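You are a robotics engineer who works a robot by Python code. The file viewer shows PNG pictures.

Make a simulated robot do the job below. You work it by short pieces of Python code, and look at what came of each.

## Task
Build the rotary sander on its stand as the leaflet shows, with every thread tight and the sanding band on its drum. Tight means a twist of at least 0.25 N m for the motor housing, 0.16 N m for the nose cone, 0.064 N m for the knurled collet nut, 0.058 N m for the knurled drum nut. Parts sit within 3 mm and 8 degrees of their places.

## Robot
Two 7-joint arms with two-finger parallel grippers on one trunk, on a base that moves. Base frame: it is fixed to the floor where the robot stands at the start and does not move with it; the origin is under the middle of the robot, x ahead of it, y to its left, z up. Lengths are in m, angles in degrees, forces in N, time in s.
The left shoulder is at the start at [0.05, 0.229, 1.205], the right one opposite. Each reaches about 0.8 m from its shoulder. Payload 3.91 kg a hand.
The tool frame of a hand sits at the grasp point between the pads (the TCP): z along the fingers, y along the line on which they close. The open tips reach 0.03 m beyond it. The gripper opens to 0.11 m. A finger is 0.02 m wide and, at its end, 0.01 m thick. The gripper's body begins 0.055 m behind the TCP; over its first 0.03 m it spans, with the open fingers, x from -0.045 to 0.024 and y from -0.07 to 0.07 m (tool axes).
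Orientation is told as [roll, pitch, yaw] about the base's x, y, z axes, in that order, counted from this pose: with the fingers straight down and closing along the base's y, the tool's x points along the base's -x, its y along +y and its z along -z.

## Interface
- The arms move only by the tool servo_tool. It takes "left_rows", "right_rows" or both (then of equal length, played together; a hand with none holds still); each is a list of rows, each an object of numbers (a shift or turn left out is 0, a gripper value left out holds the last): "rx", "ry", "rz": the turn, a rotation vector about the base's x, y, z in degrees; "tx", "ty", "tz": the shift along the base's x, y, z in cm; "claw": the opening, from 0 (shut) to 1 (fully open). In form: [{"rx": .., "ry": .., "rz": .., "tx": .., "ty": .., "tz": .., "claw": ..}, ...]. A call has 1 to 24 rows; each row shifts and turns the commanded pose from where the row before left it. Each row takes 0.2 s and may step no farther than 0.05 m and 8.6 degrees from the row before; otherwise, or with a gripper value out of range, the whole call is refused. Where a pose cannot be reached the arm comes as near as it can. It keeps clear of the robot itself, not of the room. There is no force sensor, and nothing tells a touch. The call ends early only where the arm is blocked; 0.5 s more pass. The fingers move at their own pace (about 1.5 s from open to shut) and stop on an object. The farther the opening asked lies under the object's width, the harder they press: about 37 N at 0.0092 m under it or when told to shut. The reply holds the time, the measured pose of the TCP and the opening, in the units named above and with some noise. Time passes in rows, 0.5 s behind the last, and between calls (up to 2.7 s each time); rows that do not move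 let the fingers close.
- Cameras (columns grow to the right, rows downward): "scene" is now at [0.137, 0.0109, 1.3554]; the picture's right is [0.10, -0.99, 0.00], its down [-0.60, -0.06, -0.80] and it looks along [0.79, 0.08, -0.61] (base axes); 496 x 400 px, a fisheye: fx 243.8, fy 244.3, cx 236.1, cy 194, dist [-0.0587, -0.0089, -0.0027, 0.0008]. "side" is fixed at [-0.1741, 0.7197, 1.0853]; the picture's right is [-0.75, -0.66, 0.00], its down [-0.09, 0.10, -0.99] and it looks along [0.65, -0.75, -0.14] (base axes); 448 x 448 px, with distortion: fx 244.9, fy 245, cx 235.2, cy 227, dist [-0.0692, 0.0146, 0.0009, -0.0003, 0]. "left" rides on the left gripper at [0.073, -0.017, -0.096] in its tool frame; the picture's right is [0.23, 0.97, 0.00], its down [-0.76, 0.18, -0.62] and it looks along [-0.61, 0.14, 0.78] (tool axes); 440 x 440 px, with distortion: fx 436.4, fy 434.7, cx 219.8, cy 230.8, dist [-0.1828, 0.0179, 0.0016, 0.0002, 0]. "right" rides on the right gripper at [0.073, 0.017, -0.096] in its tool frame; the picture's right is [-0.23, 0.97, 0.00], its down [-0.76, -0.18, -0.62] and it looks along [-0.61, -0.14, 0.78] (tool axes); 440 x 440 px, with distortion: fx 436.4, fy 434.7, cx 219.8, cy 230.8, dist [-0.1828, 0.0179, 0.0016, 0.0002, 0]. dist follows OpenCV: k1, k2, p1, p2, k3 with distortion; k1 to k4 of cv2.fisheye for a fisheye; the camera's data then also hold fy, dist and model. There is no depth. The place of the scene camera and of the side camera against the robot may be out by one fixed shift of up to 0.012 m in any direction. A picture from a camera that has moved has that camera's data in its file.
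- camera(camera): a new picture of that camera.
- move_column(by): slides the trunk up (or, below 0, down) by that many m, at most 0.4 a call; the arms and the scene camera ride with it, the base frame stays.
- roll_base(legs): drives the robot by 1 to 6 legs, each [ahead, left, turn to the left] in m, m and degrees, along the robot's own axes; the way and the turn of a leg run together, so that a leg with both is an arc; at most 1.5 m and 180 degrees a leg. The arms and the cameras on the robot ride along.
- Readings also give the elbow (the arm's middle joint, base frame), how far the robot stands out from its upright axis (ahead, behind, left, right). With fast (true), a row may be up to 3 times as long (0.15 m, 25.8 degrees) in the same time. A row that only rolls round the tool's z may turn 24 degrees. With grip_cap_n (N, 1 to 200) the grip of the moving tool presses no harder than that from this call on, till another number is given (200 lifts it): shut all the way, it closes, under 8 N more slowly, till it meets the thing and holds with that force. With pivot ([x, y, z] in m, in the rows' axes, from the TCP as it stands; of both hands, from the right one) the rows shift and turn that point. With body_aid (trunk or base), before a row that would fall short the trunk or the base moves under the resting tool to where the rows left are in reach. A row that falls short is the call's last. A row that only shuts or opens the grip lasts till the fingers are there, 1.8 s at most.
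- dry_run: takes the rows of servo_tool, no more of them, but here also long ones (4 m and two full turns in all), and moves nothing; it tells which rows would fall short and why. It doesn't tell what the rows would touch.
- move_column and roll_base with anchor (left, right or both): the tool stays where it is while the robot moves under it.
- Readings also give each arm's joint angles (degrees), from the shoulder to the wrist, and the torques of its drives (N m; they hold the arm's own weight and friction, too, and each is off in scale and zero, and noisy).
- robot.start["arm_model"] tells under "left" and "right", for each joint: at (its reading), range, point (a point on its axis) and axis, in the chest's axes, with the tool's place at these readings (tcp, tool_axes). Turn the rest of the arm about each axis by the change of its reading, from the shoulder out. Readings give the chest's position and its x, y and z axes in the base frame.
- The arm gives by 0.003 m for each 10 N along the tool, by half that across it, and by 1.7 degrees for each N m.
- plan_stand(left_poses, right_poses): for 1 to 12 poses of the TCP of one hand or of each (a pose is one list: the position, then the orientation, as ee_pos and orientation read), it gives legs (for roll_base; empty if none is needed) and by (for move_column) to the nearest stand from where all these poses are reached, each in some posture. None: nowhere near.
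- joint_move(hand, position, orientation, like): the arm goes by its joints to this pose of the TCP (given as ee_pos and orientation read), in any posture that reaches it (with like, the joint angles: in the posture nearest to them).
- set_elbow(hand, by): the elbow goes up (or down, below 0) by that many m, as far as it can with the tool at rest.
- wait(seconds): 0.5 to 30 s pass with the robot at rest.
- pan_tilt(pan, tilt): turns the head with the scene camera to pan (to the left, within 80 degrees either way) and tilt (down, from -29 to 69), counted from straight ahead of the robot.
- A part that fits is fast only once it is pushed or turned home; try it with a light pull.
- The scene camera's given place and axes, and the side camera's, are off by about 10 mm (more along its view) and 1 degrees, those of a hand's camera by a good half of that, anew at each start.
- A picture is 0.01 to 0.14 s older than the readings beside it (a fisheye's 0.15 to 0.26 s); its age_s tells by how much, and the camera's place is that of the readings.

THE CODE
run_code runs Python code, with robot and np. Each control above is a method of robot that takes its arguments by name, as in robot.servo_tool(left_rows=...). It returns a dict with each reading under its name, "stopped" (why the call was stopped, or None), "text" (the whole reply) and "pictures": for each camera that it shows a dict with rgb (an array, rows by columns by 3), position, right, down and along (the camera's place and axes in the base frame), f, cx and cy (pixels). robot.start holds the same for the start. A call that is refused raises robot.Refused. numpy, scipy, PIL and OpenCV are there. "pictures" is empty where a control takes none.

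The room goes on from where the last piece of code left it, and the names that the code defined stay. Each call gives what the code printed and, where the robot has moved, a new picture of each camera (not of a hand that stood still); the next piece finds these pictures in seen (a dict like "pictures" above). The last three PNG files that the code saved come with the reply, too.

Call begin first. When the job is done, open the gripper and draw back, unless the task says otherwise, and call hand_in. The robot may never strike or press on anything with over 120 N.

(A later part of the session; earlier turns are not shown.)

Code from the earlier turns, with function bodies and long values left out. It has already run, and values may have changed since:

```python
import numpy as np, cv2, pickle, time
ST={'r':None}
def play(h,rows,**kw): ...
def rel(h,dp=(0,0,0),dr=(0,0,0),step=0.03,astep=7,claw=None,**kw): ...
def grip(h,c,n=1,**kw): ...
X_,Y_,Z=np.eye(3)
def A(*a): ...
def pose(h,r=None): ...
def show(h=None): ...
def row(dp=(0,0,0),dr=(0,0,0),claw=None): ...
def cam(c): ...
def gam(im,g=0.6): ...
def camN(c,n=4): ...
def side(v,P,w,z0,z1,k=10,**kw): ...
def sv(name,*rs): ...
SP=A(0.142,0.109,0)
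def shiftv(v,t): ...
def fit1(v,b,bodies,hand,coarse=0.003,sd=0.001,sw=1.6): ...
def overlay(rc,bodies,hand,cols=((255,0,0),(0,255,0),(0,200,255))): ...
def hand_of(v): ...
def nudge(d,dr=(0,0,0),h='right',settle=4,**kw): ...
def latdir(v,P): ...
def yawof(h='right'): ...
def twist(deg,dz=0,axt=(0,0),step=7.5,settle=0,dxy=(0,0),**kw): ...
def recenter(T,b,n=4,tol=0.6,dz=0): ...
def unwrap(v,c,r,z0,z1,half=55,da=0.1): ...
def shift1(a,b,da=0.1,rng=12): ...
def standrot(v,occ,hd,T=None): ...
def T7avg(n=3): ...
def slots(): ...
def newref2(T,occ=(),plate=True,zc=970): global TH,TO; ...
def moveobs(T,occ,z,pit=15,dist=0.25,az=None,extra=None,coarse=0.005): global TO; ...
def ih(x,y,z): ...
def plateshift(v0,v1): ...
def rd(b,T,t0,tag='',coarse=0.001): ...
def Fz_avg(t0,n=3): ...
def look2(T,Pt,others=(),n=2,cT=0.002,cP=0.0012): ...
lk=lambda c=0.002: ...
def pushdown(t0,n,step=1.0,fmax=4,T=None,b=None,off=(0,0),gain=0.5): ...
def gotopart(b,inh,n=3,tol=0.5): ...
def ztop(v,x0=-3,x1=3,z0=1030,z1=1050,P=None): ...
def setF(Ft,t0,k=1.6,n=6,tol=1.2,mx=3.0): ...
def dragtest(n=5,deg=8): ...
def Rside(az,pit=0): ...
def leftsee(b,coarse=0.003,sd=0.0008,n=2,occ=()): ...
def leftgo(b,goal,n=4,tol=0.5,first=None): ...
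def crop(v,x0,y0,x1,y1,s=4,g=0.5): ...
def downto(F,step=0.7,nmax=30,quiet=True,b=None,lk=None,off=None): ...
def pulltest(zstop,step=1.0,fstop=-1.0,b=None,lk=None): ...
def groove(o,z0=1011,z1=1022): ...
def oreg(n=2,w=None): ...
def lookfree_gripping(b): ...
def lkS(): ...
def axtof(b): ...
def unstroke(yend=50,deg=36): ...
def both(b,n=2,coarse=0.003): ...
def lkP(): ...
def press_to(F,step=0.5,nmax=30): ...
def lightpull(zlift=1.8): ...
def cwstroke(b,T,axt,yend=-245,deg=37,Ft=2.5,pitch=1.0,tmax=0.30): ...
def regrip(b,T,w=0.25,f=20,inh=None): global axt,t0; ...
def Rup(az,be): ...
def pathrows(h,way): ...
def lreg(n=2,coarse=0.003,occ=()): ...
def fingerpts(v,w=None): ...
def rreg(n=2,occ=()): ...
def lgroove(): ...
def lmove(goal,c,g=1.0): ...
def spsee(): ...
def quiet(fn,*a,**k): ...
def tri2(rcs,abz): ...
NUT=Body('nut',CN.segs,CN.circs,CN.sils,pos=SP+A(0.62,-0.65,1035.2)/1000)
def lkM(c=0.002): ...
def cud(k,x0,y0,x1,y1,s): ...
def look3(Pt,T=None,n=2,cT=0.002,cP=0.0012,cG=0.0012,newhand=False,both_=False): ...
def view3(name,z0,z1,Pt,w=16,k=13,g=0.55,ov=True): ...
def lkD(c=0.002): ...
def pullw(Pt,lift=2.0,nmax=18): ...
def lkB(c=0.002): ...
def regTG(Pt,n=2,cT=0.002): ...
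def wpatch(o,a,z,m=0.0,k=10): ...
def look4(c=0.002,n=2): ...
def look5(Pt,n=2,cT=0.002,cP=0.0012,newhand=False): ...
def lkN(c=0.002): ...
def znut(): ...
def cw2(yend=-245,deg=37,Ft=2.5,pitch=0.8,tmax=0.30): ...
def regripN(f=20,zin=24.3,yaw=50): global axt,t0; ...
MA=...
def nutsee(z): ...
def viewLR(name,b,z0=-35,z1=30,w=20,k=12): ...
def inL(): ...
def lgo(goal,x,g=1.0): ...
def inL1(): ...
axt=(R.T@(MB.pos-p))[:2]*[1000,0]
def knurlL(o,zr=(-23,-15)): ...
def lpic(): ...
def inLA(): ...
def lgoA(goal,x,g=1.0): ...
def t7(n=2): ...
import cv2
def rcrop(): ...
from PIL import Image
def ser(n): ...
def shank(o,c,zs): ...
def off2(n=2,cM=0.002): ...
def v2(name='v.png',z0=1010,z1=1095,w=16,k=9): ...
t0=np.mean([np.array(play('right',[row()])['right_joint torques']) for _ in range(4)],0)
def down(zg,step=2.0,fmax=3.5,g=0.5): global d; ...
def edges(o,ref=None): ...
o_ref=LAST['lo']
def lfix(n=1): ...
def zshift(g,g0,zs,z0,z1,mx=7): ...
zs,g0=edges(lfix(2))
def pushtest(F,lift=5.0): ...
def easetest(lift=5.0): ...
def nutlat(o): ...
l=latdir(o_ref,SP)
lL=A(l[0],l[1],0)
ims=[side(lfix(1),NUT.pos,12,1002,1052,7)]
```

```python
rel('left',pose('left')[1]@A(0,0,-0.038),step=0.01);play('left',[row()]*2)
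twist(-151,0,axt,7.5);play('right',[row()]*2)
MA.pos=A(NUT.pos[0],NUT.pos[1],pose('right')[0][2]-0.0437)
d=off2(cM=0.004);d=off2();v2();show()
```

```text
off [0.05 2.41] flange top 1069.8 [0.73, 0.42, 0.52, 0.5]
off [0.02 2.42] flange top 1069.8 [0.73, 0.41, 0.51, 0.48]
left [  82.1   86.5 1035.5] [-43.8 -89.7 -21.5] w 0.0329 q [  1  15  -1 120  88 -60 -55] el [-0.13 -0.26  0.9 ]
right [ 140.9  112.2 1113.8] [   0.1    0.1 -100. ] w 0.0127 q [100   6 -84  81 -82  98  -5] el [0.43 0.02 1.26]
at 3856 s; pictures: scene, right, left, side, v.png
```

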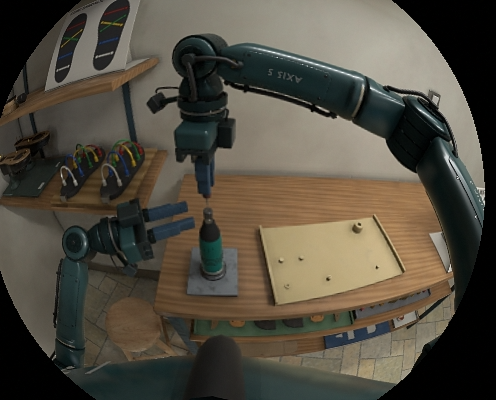

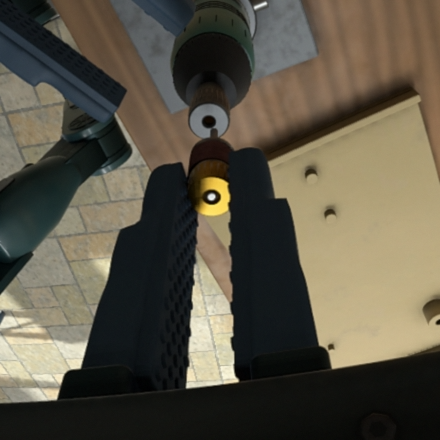

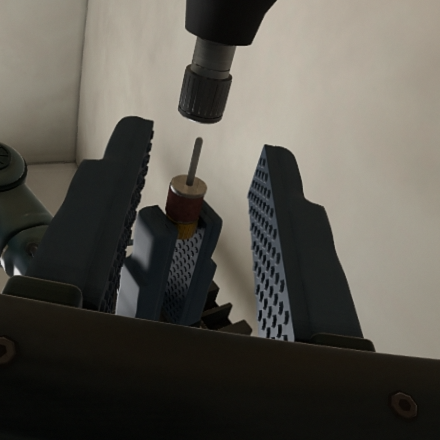

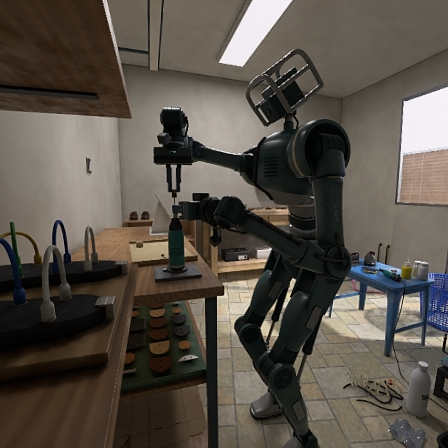

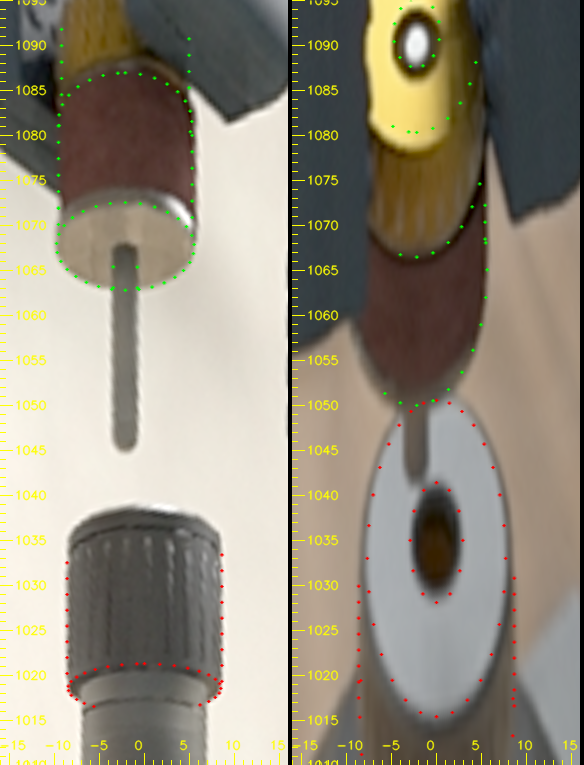

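```python
for i in range(6):
    if np.abs(d).max()<0.0005: break
    nudge(A(-d[0],-d[1],0)*0.8);MA.pos[:2]-=d*0.8;d=off2()
t0=np.mean([np.array(play('right',[row()])['right_joint torques']) for _ in range(4)],0)
def down2(tcpz,step=2.0,fmax=3.0,g=0.4,nmax=20):
    global d
    for i in range(nmax):
        s=min(step,pose('right')[0][2]*1000-tcpz)
        if s<0.3: break
        nudge(A(-d[0]*g,-d[1]*g,-s/1000),settle=2);MA.pos[2]-=s/1000;d=quiet(off2,1);f=Fz_avg(t0,1);print(np.round(d*1000,1),round(MA.pos[2]*1000,1),'F',np.round(f,1),'tcp',round(pose('right')[0][2]*1000,1))
        if f[2]>fmax: return True
if not down2(1092): down2(1083,step=1.0,fmax=1.5,g=0.2,nmax=10)
v2()
```

```text
off [-0.07 -0.12] flange top 1069.5 [0.73, 0.42, 0.58, 0.52]
[-0.2 -0.1] 1067.4 F [-0.6 -0.3  0. ] tcp 1111.0
[-0.2  0.9] 1065.3 F [ 0.4 -0.4  0.2] tcp 1108.6
[-0.2  0.8] 1063.2 F [-0.6 -0.4 -0. ] tcp 1107.9
[-0.2 -0.2] 1061.0 F [-0.3 -0.1 -0.1] tcp 1104.8
[-1.2  0.5] 1059.6 F [-0.1  0.2  0.1] tcp 1104.2
[-0.1  0.5] 1057.5 F [-0.  -0.3 -0.3] tcp 1100.1
[-0.3  0.5] 1056.0 F [-0.4  0.2  0.3] tcp 1098.8
[-0.2 -0. ] 1054.4 F [ 1.2 -0.2 -0.5] tcp 1097.5
[-0.3 -0. ] 1052.2 F [-0.7  0.3 -0.1] tcp 1096.4
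[-0.3  0. ] 1050.0 F [ 0.  -0.  -0.3] tcp 1093.3
[-0.2 -0. ] 1049.0 F [-0.1  0.1 -0.2] tcp 1092.2
[-0.3 -0.7] 1047.4 F [ 0.2 -0.3 -0.1] tcp 1091.5
[ 0.4 -0.6] 1047.4 F [0.4 0.6 0.1] tcp 1092.1
[-0.1 -0.3] 1044.8 F [-0.5  0.3  0.5] tcp 1088.7
[-0.1 -0.5] 1043.5 F [-0.5  0.5 -0.2] tcp 1086.6
[-0.1  0. ] 1043.4 F [0.7 0.4 0.2] tcp 1086.2
[-0.2 -0.1] 1042.3 F [-0.2  0.4  0.9] tcp 1087.0
[0.1 0.1] 1042.4 F [-1.   0.6  2.6] tcp 1085.1
at 3876 s; pictures: scene, right, side, v.png
```

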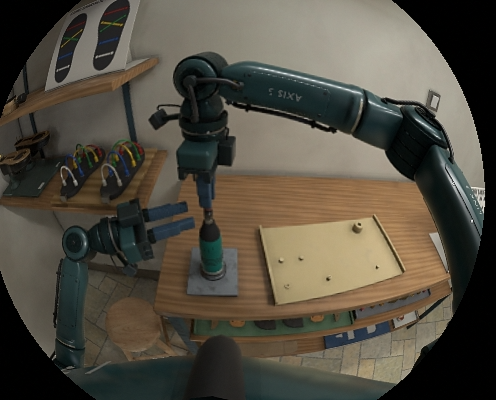

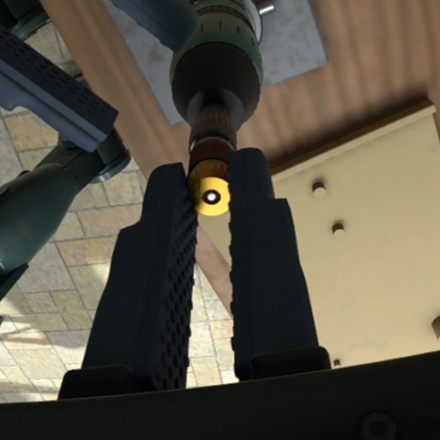

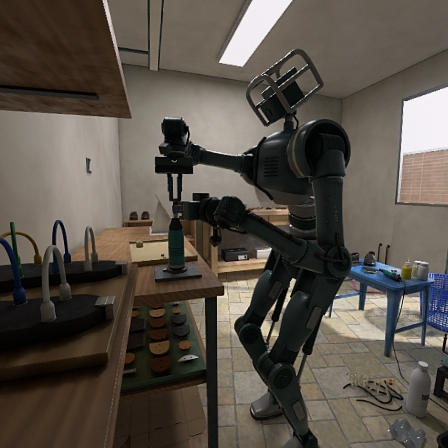

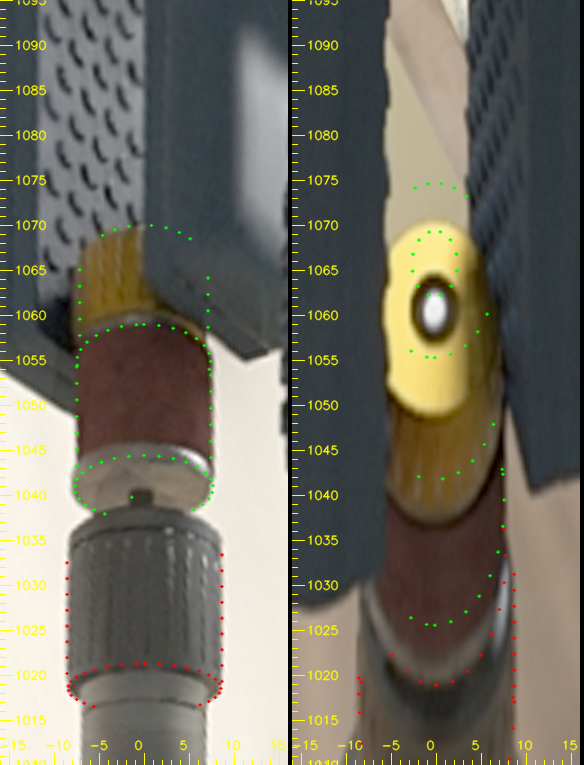

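```python
nudge(Z*0.0008)
grip('right',0.22,3)
o_ref=lpic();t,rms,q,H=fit1(o_ref,NUT,[NUT,MA],hand_of(o_ref),coarse=0.003,sd=0.0005);o_ref=shiftv(o_ref,-t)
ims=[side(lfix(2),NUT.pos,22,1005,1085,8)]
p,R=pose('right');rel('right',A(0,0,1.0700-p[2]),step=0.004);play('right',[row()]*3);show('right')
t0=np.mean([np.array(play('right',[row()])['right_joint torques']) for _ in range(4)],0)
ims.append(side(lfix(2),NUT.pos,22,1005,1085,8))
sv('v.png',*ims)
```

```text
right [ 142.4  111.2 1071.1] [   0.1    0.1 -100. ] w 0.0239 q [ 96   7 -87  84 -85  94  -3] el [0.43 0.02 1.23]
at 3881 s; pictures: scene, right, side, v.png
```

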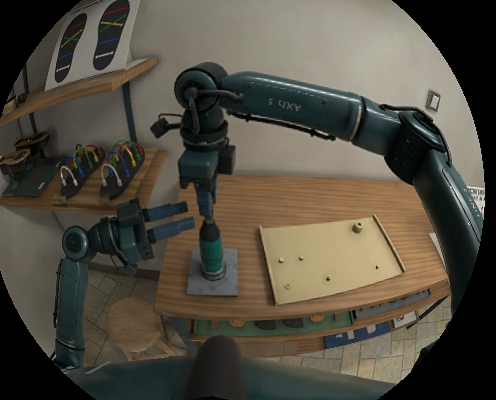

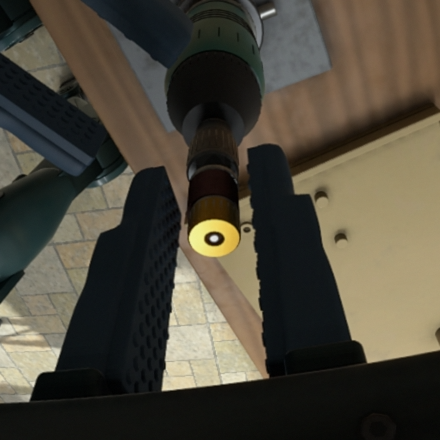

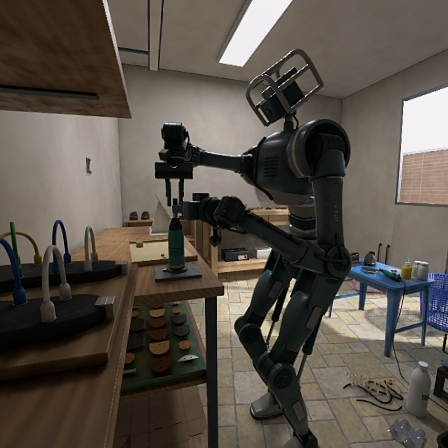

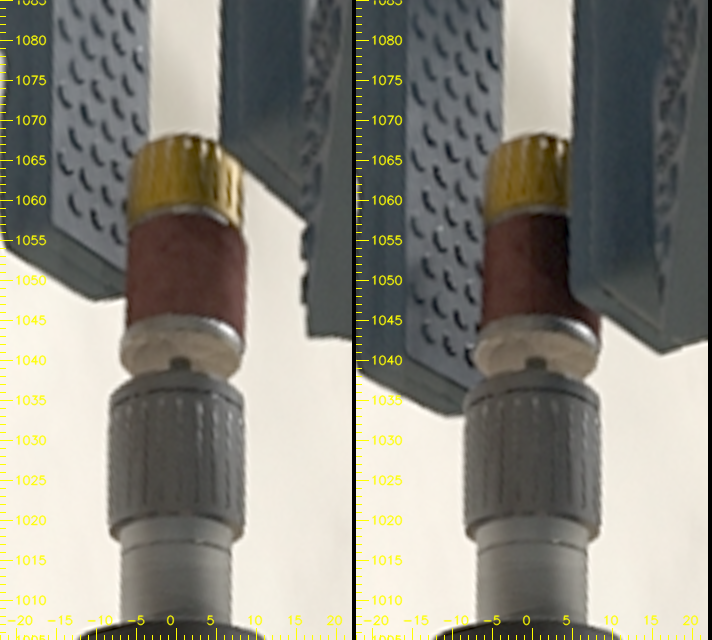

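```python
nudge(-Z*0.0015)
zz=np.mean([ (play('right',[row()]),pose('right')[0])[1] for _ in range(4)],0);print(np.round(zz*1000,1))
t0=np.mean([np.array(play('right',[row()])['right_joint torques']) for _ in range(4)],0)
grip('right',0.0,6,grip_cap_n=5);print(ST['r']['right_gripper_width'],np.round(Fz_avg(t0,2),1))
ims=[side(lfix(2),NUT.pos,18,1005,1075,9)]
grip('right',0.0,4,grip_cap_n=200);print(ST['r']['right_gripper_width'],np.round(Fz_avg(t0,2),1))
ims.append(side(lfix(2),NUT.pos,18,1005,1075,9))
zs,g0=edges(lfix(2))
for i in range(8):
    nudge(-Z*0.0007,settle=2);f=Fz_avg(t0,1);print(np.round(f,1),round(pose('right')[0][2]*1000,1))
    if f[2]>5.5: break
ims.append(side(lfix(2),NUT.pos,18,1005,1075,9))
sv('v.png',*ims)
```

```text
[ 141.6  111.9 1068.2]
0.0149 [-0.4 -0.2  3.7]
0.0145 [-0.  -0.   3.7]
[ 0.7 -0.2  5.1] 1071.1
[-0.   0.3  5. ] 1071.1
[-0.1  0.1  5.2] 1071.1
[-0.9  0.5  8. ] 1071.1
at 3893 s; pictures: scene, right, side, v.png
```

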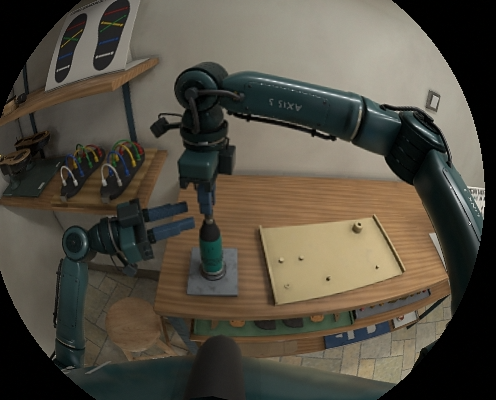

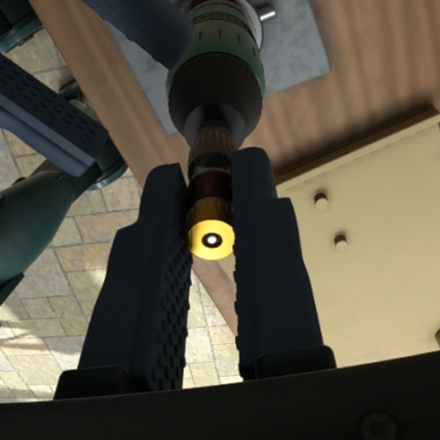

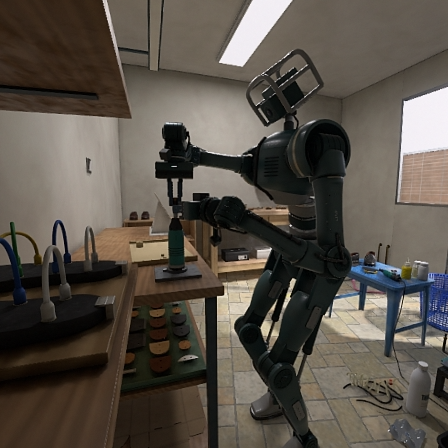

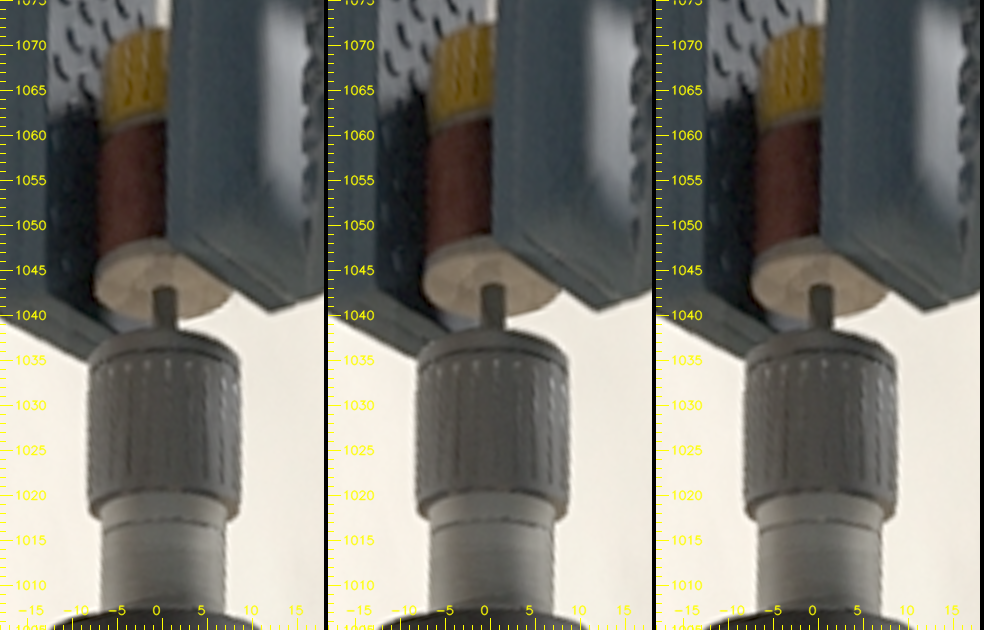

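```python
def lifttest(nmax=14,step=0.7):
    out=[];zs,g0=edges(lfix(2));z0=np.mean([(play('right',[row()]),pose('right')[0][2])[1] for _ in range(3)])*1000;n=0
    for i in range(nmax):
        nudge(Z*step/1000,settle=2);n+=1;f=Fz_avg(t0,2);zs,g=edges(lfix(1));sN=zshift(g,g0,zs,1014,1024,mx=5)[0];dz=pose('right')[0][2]*1000-z0
        out.append((round(float(f[2]),1),round(float(dz),1),sN))
        if sN>1.5 or f[2]<-3.2 or dz>3: break
    print('(F, hand dz, spindle dz)',out);return n
n=lifttest()
sv('v.png',side(lfix(2),NUT.pos,18,1000,1075,9))
```

```text
(F, hand dz, spindle dz) [(6.5, 0.0, 0.0), (6.7, 0.0, 0.0), (5.1, -0.5, 0.1), (3.3, -0.5, 0.05), (2.3, -0.5, 0.1), (2.3, -0.5, 0.15), (0.1, -0.5, 0.2), (0.1, -0.5, 0.25), (-2.5, -0.1, 0.4), (-2.1, 2.0, 1.8)]
at 3907 s; pictures: scene, left, side, v.png
```

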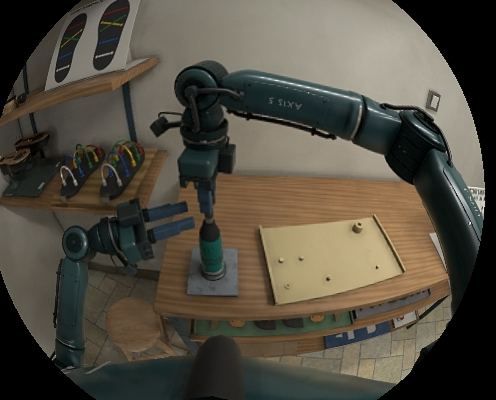

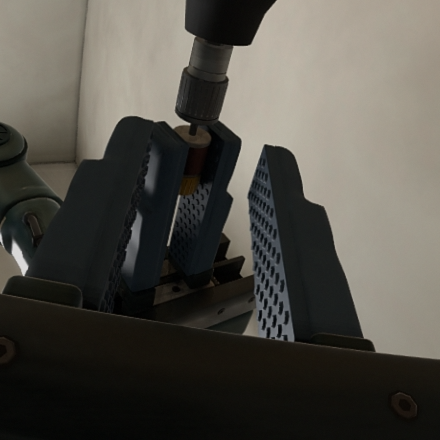

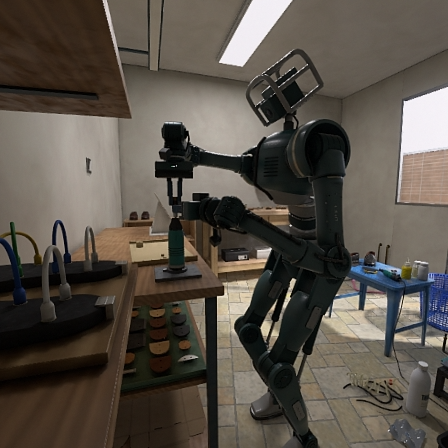

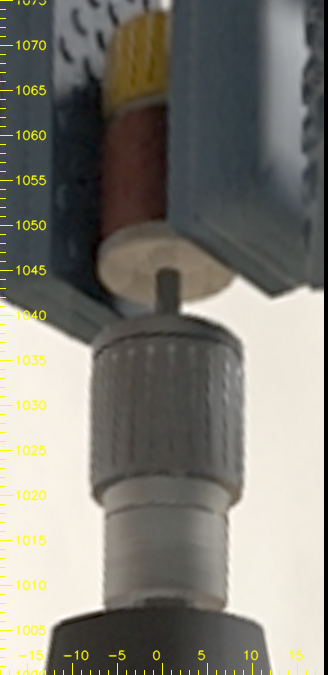

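```python
for i in range(10):
    nudge(-Z*0.0006,settle=2);f=Fz_avg(t0,2);print(np.round(f,1),round(pose('right')[0][2]*1000,1))
    if f[2]>0.8: break
grip('right',0.3,3)
rel('right',Z*0.06,step=0.015);play('right',[row()]*2)
o=lfix(3);h=camN('right',3)
MA.pos=A(NUT.pos[0],NUT.pos[1],1.0451)
t,rms,q,H=fit1(o,NUT,[NUT,MA],hand_of(o),coarse=0.002,sd=0.0004);o=shiftv(o,-t);print(np.round(t*1000,2))
t,rms,q,H=fit1(o,MA,[MA,NUT],hand_of(o),coarse=0.002,sd=0.0004);print(np.round(t*1000,2),q)
sv('v.png',overlay(side(o,NUT.pos,18,995,1080,9),[NUT,MA],hand_of(o)),side(h,NUT.pos,18,995,1080,9))
```

```text
[ 0.2 -0.3 -1.8] 1072.3
[-0.4  0.  -1.9] 1072.3
[ 0.5 -0.4 -1.9] 1070.4
[-0.9  0.2  0.1] 1071.2
[-0.3  0.4 -0. ] 1071.2
[-0.6  0.6  0.1] 1071.2
[-0.   0.4  2.2] 1071.1
[-0.4   0.84  0.19]
[ 0.   -0.14 -0.01] 0.4801588170554201
at 3919 s; pictures: scene, right, side, v.png
```

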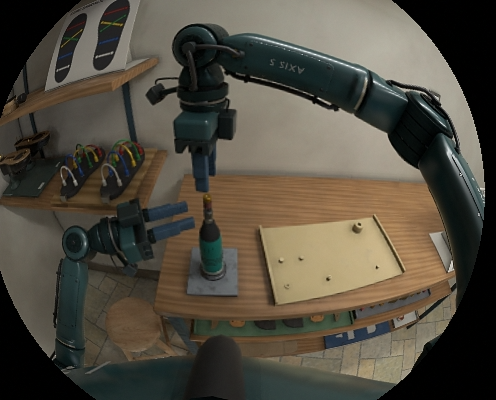

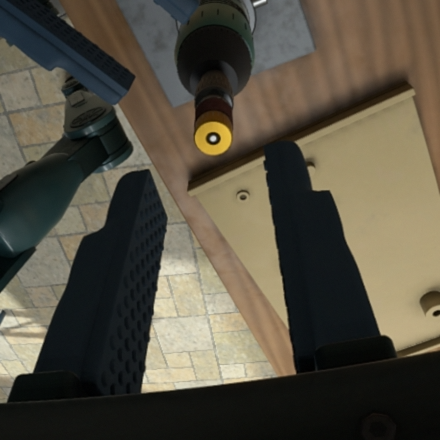

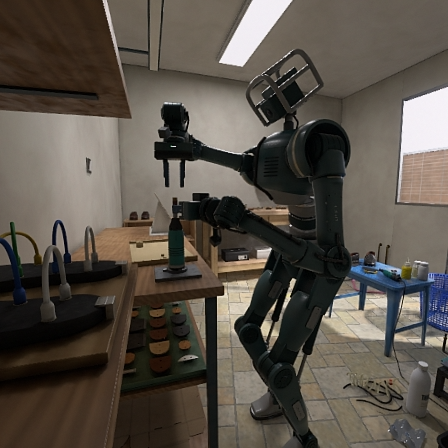

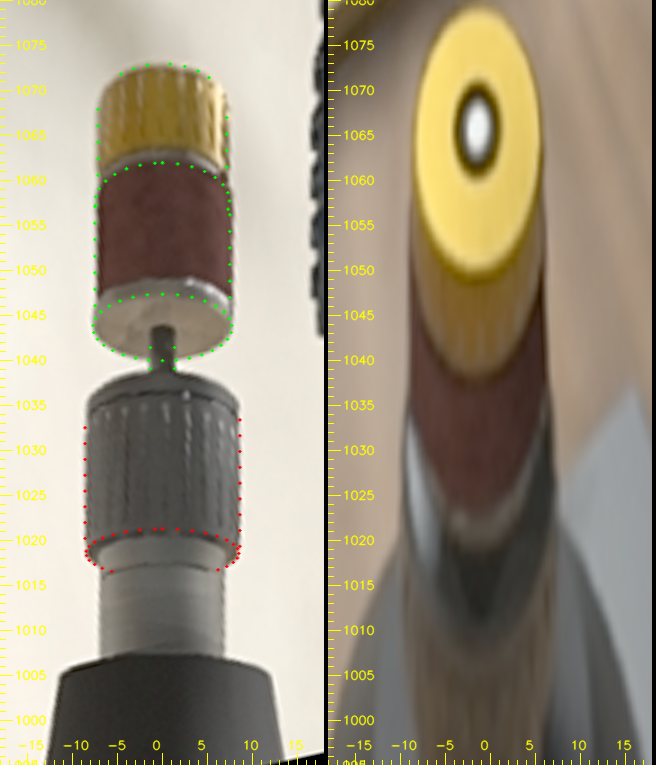

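```python
import dis
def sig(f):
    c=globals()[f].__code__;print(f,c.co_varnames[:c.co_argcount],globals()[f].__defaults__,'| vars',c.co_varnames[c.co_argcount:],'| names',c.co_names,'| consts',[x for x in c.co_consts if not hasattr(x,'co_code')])
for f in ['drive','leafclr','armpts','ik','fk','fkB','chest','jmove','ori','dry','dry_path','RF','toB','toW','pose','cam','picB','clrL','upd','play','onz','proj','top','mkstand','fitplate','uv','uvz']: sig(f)
print([k for k in ST['r'].keys()])
for k in ST['r']:
    if k not in('text','pictures'): print(k,ST['r'][k])
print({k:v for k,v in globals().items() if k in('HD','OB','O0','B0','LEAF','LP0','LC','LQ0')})
```

```text
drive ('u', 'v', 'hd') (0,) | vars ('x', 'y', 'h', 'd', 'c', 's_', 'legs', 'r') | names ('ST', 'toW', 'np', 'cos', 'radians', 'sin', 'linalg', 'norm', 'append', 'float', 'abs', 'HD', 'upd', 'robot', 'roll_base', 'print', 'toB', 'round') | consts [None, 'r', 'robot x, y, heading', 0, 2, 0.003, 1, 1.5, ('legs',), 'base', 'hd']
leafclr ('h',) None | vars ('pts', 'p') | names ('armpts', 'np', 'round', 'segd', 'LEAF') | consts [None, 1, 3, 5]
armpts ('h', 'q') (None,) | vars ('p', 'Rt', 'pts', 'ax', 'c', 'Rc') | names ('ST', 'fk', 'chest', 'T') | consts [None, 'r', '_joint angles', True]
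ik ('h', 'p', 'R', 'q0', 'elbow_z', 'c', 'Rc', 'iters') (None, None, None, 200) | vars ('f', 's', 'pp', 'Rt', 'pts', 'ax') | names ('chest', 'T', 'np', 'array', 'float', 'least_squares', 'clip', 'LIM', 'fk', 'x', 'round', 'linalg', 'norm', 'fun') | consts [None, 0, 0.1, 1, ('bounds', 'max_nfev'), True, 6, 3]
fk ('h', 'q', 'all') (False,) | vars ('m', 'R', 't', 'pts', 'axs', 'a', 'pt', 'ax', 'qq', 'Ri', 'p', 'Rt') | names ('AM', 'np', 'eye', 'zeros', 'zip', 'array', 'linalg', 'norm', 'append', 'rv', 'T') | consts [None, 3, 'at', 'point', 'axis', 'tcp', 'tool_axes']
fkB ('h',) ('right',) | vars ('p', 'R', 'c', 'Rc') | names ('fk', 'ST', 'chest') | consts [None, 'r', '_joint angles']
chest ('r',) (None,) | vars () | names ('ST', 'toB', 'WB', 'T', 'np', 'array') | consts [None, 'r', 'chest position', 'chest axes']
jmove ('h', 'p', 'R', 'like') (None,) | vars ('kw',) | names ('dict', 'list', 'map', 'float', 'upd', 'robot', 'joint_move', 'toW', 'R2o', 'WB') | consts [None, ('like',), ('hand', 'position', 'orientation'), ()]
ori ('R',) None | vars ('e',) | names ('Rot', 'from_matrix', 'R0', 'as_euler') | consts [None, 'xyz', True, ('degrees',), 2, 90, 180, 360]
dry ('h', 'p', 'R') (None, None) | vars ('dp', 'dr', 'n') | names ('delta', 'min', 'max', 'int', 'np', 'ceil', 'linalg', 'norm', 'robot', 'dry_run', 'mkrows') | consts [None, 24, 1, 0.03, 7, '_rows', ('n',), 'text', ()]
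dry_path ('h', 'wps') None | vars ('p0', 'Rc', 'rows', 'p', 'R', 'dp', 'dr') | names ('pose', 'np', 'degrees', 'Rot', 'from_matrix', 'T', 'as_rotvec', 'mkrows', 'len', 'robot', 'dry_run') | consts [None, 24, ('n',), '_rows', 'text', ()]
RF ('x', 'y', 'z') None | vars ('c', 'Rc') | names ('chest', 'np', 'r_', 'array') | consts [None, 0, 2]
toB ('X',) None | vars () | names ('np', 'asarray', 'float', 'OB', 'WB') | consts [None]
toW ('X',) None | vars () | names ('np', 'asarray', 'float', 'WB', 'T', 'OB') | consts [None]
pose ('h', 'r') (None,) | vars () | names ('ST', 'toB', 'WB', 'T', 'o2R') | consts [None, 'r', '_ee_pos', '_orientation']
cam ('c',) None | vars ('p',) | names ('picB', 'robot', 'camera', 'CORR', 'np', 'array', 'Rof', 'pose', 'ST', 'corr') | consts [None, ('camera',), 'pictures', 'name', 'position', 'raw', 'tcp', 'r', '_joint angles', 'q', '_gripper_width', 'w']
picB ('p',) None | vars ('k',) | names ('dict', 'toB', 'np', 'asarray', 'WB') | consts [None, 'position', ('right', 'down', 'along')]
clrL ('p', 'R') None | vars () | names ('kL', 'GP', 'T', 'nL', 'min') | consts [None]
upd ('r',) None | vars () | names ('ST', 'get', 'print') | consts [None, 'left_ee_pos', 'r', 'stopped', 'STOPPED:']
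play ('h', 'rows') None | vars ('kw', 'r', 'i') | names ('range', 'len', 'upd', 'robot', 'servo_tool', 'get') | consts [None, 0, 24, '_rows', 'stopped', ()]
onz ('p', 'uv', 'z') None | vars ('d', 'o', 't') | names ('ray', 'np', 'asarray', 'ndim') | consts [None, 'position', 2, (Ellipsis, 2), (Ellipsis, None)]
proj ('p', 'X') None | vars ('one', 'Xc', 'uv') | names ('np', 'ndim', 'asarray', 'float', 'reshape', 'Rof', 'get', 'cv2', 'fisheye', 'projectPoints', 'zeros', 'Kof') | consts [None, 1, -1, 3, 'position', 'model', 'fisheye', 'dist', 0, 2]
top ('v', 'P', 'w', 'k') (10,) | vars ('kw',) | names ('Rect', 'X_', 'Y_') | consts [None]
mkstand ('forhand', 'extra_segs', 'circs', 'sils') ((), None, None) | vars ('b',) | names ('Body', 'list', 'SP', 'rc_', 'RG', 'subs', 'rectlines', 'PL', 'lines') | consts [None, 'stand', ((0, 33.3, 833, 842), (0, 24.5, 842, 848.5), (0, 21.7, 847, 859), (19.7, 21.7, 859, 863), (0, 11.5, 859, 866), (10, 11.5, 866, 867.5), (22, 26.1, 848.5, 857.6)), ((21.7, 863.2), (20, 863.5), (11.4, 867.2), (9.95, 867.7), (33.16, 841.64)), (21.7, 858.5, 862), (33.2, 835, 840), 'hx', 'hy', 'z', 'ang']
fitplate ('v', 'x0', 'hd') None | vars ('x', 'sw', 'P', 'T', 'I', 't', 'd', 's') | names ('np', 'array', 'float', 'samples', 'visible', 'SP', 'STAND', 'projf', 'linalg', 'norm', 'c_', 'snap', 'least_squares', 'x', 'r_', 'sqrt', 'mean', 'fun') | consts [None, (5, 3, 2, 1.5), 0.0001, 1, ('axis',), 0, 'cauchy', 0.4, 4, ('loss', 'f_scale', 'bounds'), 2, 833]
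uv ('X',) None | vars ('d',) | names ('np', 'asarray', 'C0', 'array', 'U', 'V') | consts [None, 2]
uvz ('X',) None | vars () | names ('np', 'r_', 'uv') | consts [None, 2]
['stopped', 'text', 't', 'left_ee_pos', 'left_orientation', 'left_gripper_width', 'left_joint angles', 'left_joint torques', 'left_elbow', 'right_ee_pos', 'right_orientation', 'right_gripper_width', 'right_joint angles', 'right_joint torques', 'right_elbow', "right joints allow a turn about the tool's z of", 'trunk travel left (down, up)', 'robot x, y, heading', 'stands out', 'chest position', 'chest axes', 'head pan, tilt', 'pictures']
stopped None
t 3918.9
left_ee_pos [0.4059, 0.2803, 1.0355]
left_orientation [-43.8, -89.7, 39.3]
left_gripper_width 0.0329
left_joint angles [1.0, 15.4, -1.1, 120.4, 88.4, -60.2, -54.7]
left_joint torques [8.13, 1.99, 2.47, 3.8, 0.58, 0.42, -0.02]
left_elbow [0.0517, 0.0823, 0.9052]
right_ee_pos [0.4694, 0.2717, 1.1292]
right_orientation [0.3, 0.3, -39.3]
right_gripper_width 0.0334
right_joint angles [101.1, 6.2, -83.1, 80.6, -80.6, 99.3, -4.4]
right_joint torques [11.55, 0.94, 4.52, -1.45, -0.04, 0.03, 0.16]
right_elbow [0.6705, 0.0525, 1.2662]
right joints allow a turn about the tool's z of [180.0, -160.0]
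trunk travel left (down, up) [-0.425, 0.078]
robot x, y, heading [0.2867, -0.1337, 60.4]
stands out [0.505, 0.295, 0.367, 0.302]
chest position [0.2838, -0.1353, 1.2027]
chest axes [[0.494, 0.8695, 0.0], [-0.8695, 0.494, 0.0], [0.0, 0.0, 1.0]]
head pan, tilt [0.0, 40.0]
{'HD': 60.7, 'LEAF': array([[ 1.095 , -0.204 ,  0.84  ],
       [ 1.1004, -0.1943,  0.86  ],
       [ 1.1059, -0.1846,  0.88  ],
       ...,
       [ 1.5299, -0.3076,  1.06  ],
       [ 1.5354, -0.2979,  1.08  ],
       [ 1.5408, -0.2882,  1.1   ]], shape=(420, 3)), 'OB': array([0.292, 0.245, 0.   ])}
at 3919 s; pictures: none, as the robot has not moved
```

```python
r=robot.pan_tilt(pan=-45,tilt=28);print(r['text'][:900])
s=cam('scene');Image.fromarray(cv2.resize(gam(np.asarray(s['rgb']),0.8),None,fx=2.5,fy=2.5,interpolation=cv2.INTER_CUBIC)).save('v.png')
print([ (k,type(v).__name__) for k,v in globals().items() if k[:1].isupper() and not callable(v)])
```

```text
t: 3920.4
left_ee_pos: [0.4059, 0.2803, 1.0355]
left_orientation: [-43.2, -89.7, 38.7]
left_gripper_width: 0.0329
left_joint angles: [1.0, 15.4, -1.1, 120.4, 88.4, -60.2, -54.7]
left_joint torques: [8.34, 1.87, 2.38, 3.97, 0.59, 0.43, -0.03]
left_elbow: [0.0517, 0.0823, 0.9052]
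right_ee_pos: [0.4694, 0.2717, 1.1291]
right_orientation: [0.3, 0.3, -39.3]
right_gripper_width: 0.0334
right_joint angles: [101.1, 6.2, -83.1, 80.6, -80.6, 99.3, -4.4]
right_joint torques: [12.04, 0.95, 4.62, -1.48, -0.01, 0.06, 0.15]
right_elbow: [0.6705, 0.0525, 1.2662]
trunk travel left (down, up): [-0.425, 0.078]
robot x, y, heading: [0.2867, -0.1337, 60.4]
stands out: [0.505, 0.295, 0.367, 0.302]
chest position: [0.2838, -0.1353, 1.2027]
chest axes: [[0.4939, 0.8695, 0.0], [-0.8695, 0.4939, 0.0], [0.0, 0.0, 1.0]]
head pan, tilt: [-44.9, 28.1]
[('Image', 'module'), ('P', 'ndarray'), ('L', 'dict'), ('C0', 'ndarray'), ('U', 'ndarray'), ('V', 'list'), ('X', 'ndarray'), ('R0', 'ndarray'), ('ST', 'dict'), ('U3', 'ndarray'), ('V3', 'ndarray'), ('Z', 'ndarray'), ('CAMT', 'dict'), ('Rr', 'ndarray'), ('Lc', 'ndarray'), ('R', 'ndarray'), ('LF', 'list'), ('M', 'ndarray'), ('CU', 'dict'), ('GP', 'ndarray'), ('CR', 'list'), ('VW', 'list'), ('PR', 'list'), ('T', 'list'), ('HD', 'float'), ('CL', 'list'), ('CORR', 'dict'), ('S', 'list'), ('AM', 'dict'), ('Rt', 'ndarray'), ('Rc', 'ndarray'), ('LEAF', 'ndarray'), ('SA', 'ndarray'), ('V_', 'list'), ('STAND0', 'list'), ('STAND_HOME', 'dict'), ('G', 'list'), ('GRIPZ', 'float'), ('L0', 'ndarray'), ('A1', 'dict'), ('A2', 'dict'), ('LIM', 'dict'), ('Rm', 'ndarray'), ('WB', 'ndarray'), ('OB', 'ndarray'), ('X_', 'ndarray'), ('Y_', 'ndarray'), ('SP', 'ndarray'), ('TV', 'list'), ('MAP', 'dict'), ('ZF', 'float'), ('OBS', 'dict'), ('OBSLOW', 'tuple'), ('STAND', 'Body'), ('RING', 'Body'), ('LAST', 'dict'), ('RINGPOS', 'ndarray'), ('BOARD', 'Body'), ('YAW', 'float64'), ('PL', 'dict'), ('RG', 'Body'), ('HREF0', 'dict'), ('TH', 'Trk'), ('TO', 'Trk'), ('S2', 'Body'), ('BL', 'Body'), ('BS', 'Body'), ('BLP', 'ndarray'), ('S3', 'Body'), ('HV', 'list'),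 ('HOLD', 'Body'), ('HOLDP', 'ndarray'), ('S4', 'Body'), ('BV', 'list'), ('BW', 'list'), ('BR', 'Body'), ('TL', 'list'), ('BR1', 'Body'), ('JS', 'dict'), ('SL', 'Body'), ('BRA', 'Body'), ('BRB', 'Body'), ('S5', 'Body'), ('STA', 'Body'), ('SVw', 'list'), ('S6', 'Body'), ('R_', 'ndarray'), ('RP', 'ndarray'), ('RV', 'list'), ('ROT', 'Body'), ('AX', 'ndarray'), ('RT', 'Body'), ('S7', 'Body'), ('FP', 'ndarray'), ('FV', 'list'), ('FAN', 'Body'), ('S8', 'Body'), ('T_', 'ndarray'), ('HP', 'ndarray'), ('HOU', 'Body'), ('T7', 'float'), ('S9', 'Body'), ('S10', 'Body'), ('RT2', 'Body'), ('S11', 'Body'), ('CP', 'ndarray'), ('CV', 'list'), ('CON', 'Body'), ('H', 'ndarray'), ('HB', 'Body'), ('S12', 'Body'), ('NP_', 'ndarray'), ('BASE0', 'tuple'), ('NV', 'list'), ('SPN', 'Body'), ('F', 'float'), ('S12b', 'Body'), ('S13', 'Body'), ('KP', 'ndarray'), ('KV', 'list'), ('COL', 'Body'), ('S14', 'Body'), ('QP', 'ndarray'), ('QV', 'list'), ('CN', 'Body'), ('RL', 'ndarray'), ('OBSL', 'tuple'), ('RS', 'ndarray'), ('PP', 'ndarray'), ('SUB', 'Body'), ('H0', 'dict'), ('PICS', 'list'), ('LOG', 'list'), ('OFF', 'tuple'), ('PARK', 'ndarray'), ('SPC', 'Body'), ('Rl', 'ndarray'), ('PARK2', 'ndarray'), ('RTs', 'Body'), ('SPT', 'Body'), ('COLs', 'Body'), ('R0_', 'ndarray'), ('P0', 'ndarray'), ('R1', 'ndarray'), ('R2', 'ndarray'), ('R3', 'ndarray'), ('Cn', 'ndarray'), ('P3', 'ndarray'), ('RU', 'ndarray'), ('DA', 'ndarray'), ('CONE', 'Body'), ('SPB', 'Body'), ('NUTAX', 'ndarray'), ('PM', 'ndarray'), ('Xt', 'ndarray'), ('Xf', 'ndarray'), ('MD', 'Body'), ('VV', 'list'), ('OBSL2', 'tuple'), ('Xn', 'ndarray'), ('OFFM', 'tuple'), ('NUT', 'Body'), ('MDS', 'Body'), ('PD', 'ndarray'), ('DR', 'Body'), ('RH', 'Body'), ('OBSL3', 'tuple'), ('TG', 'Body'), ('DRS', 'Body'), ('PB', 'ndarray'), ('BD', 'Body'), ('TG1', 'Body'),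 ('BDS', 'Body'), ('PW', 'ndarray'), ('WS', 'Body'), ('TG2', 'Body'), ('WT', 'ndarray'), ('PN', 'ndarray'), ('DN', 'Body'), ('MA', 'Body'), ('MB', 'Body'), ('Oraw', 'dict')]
at 3920 s; pictures: scene, side, v.png
```

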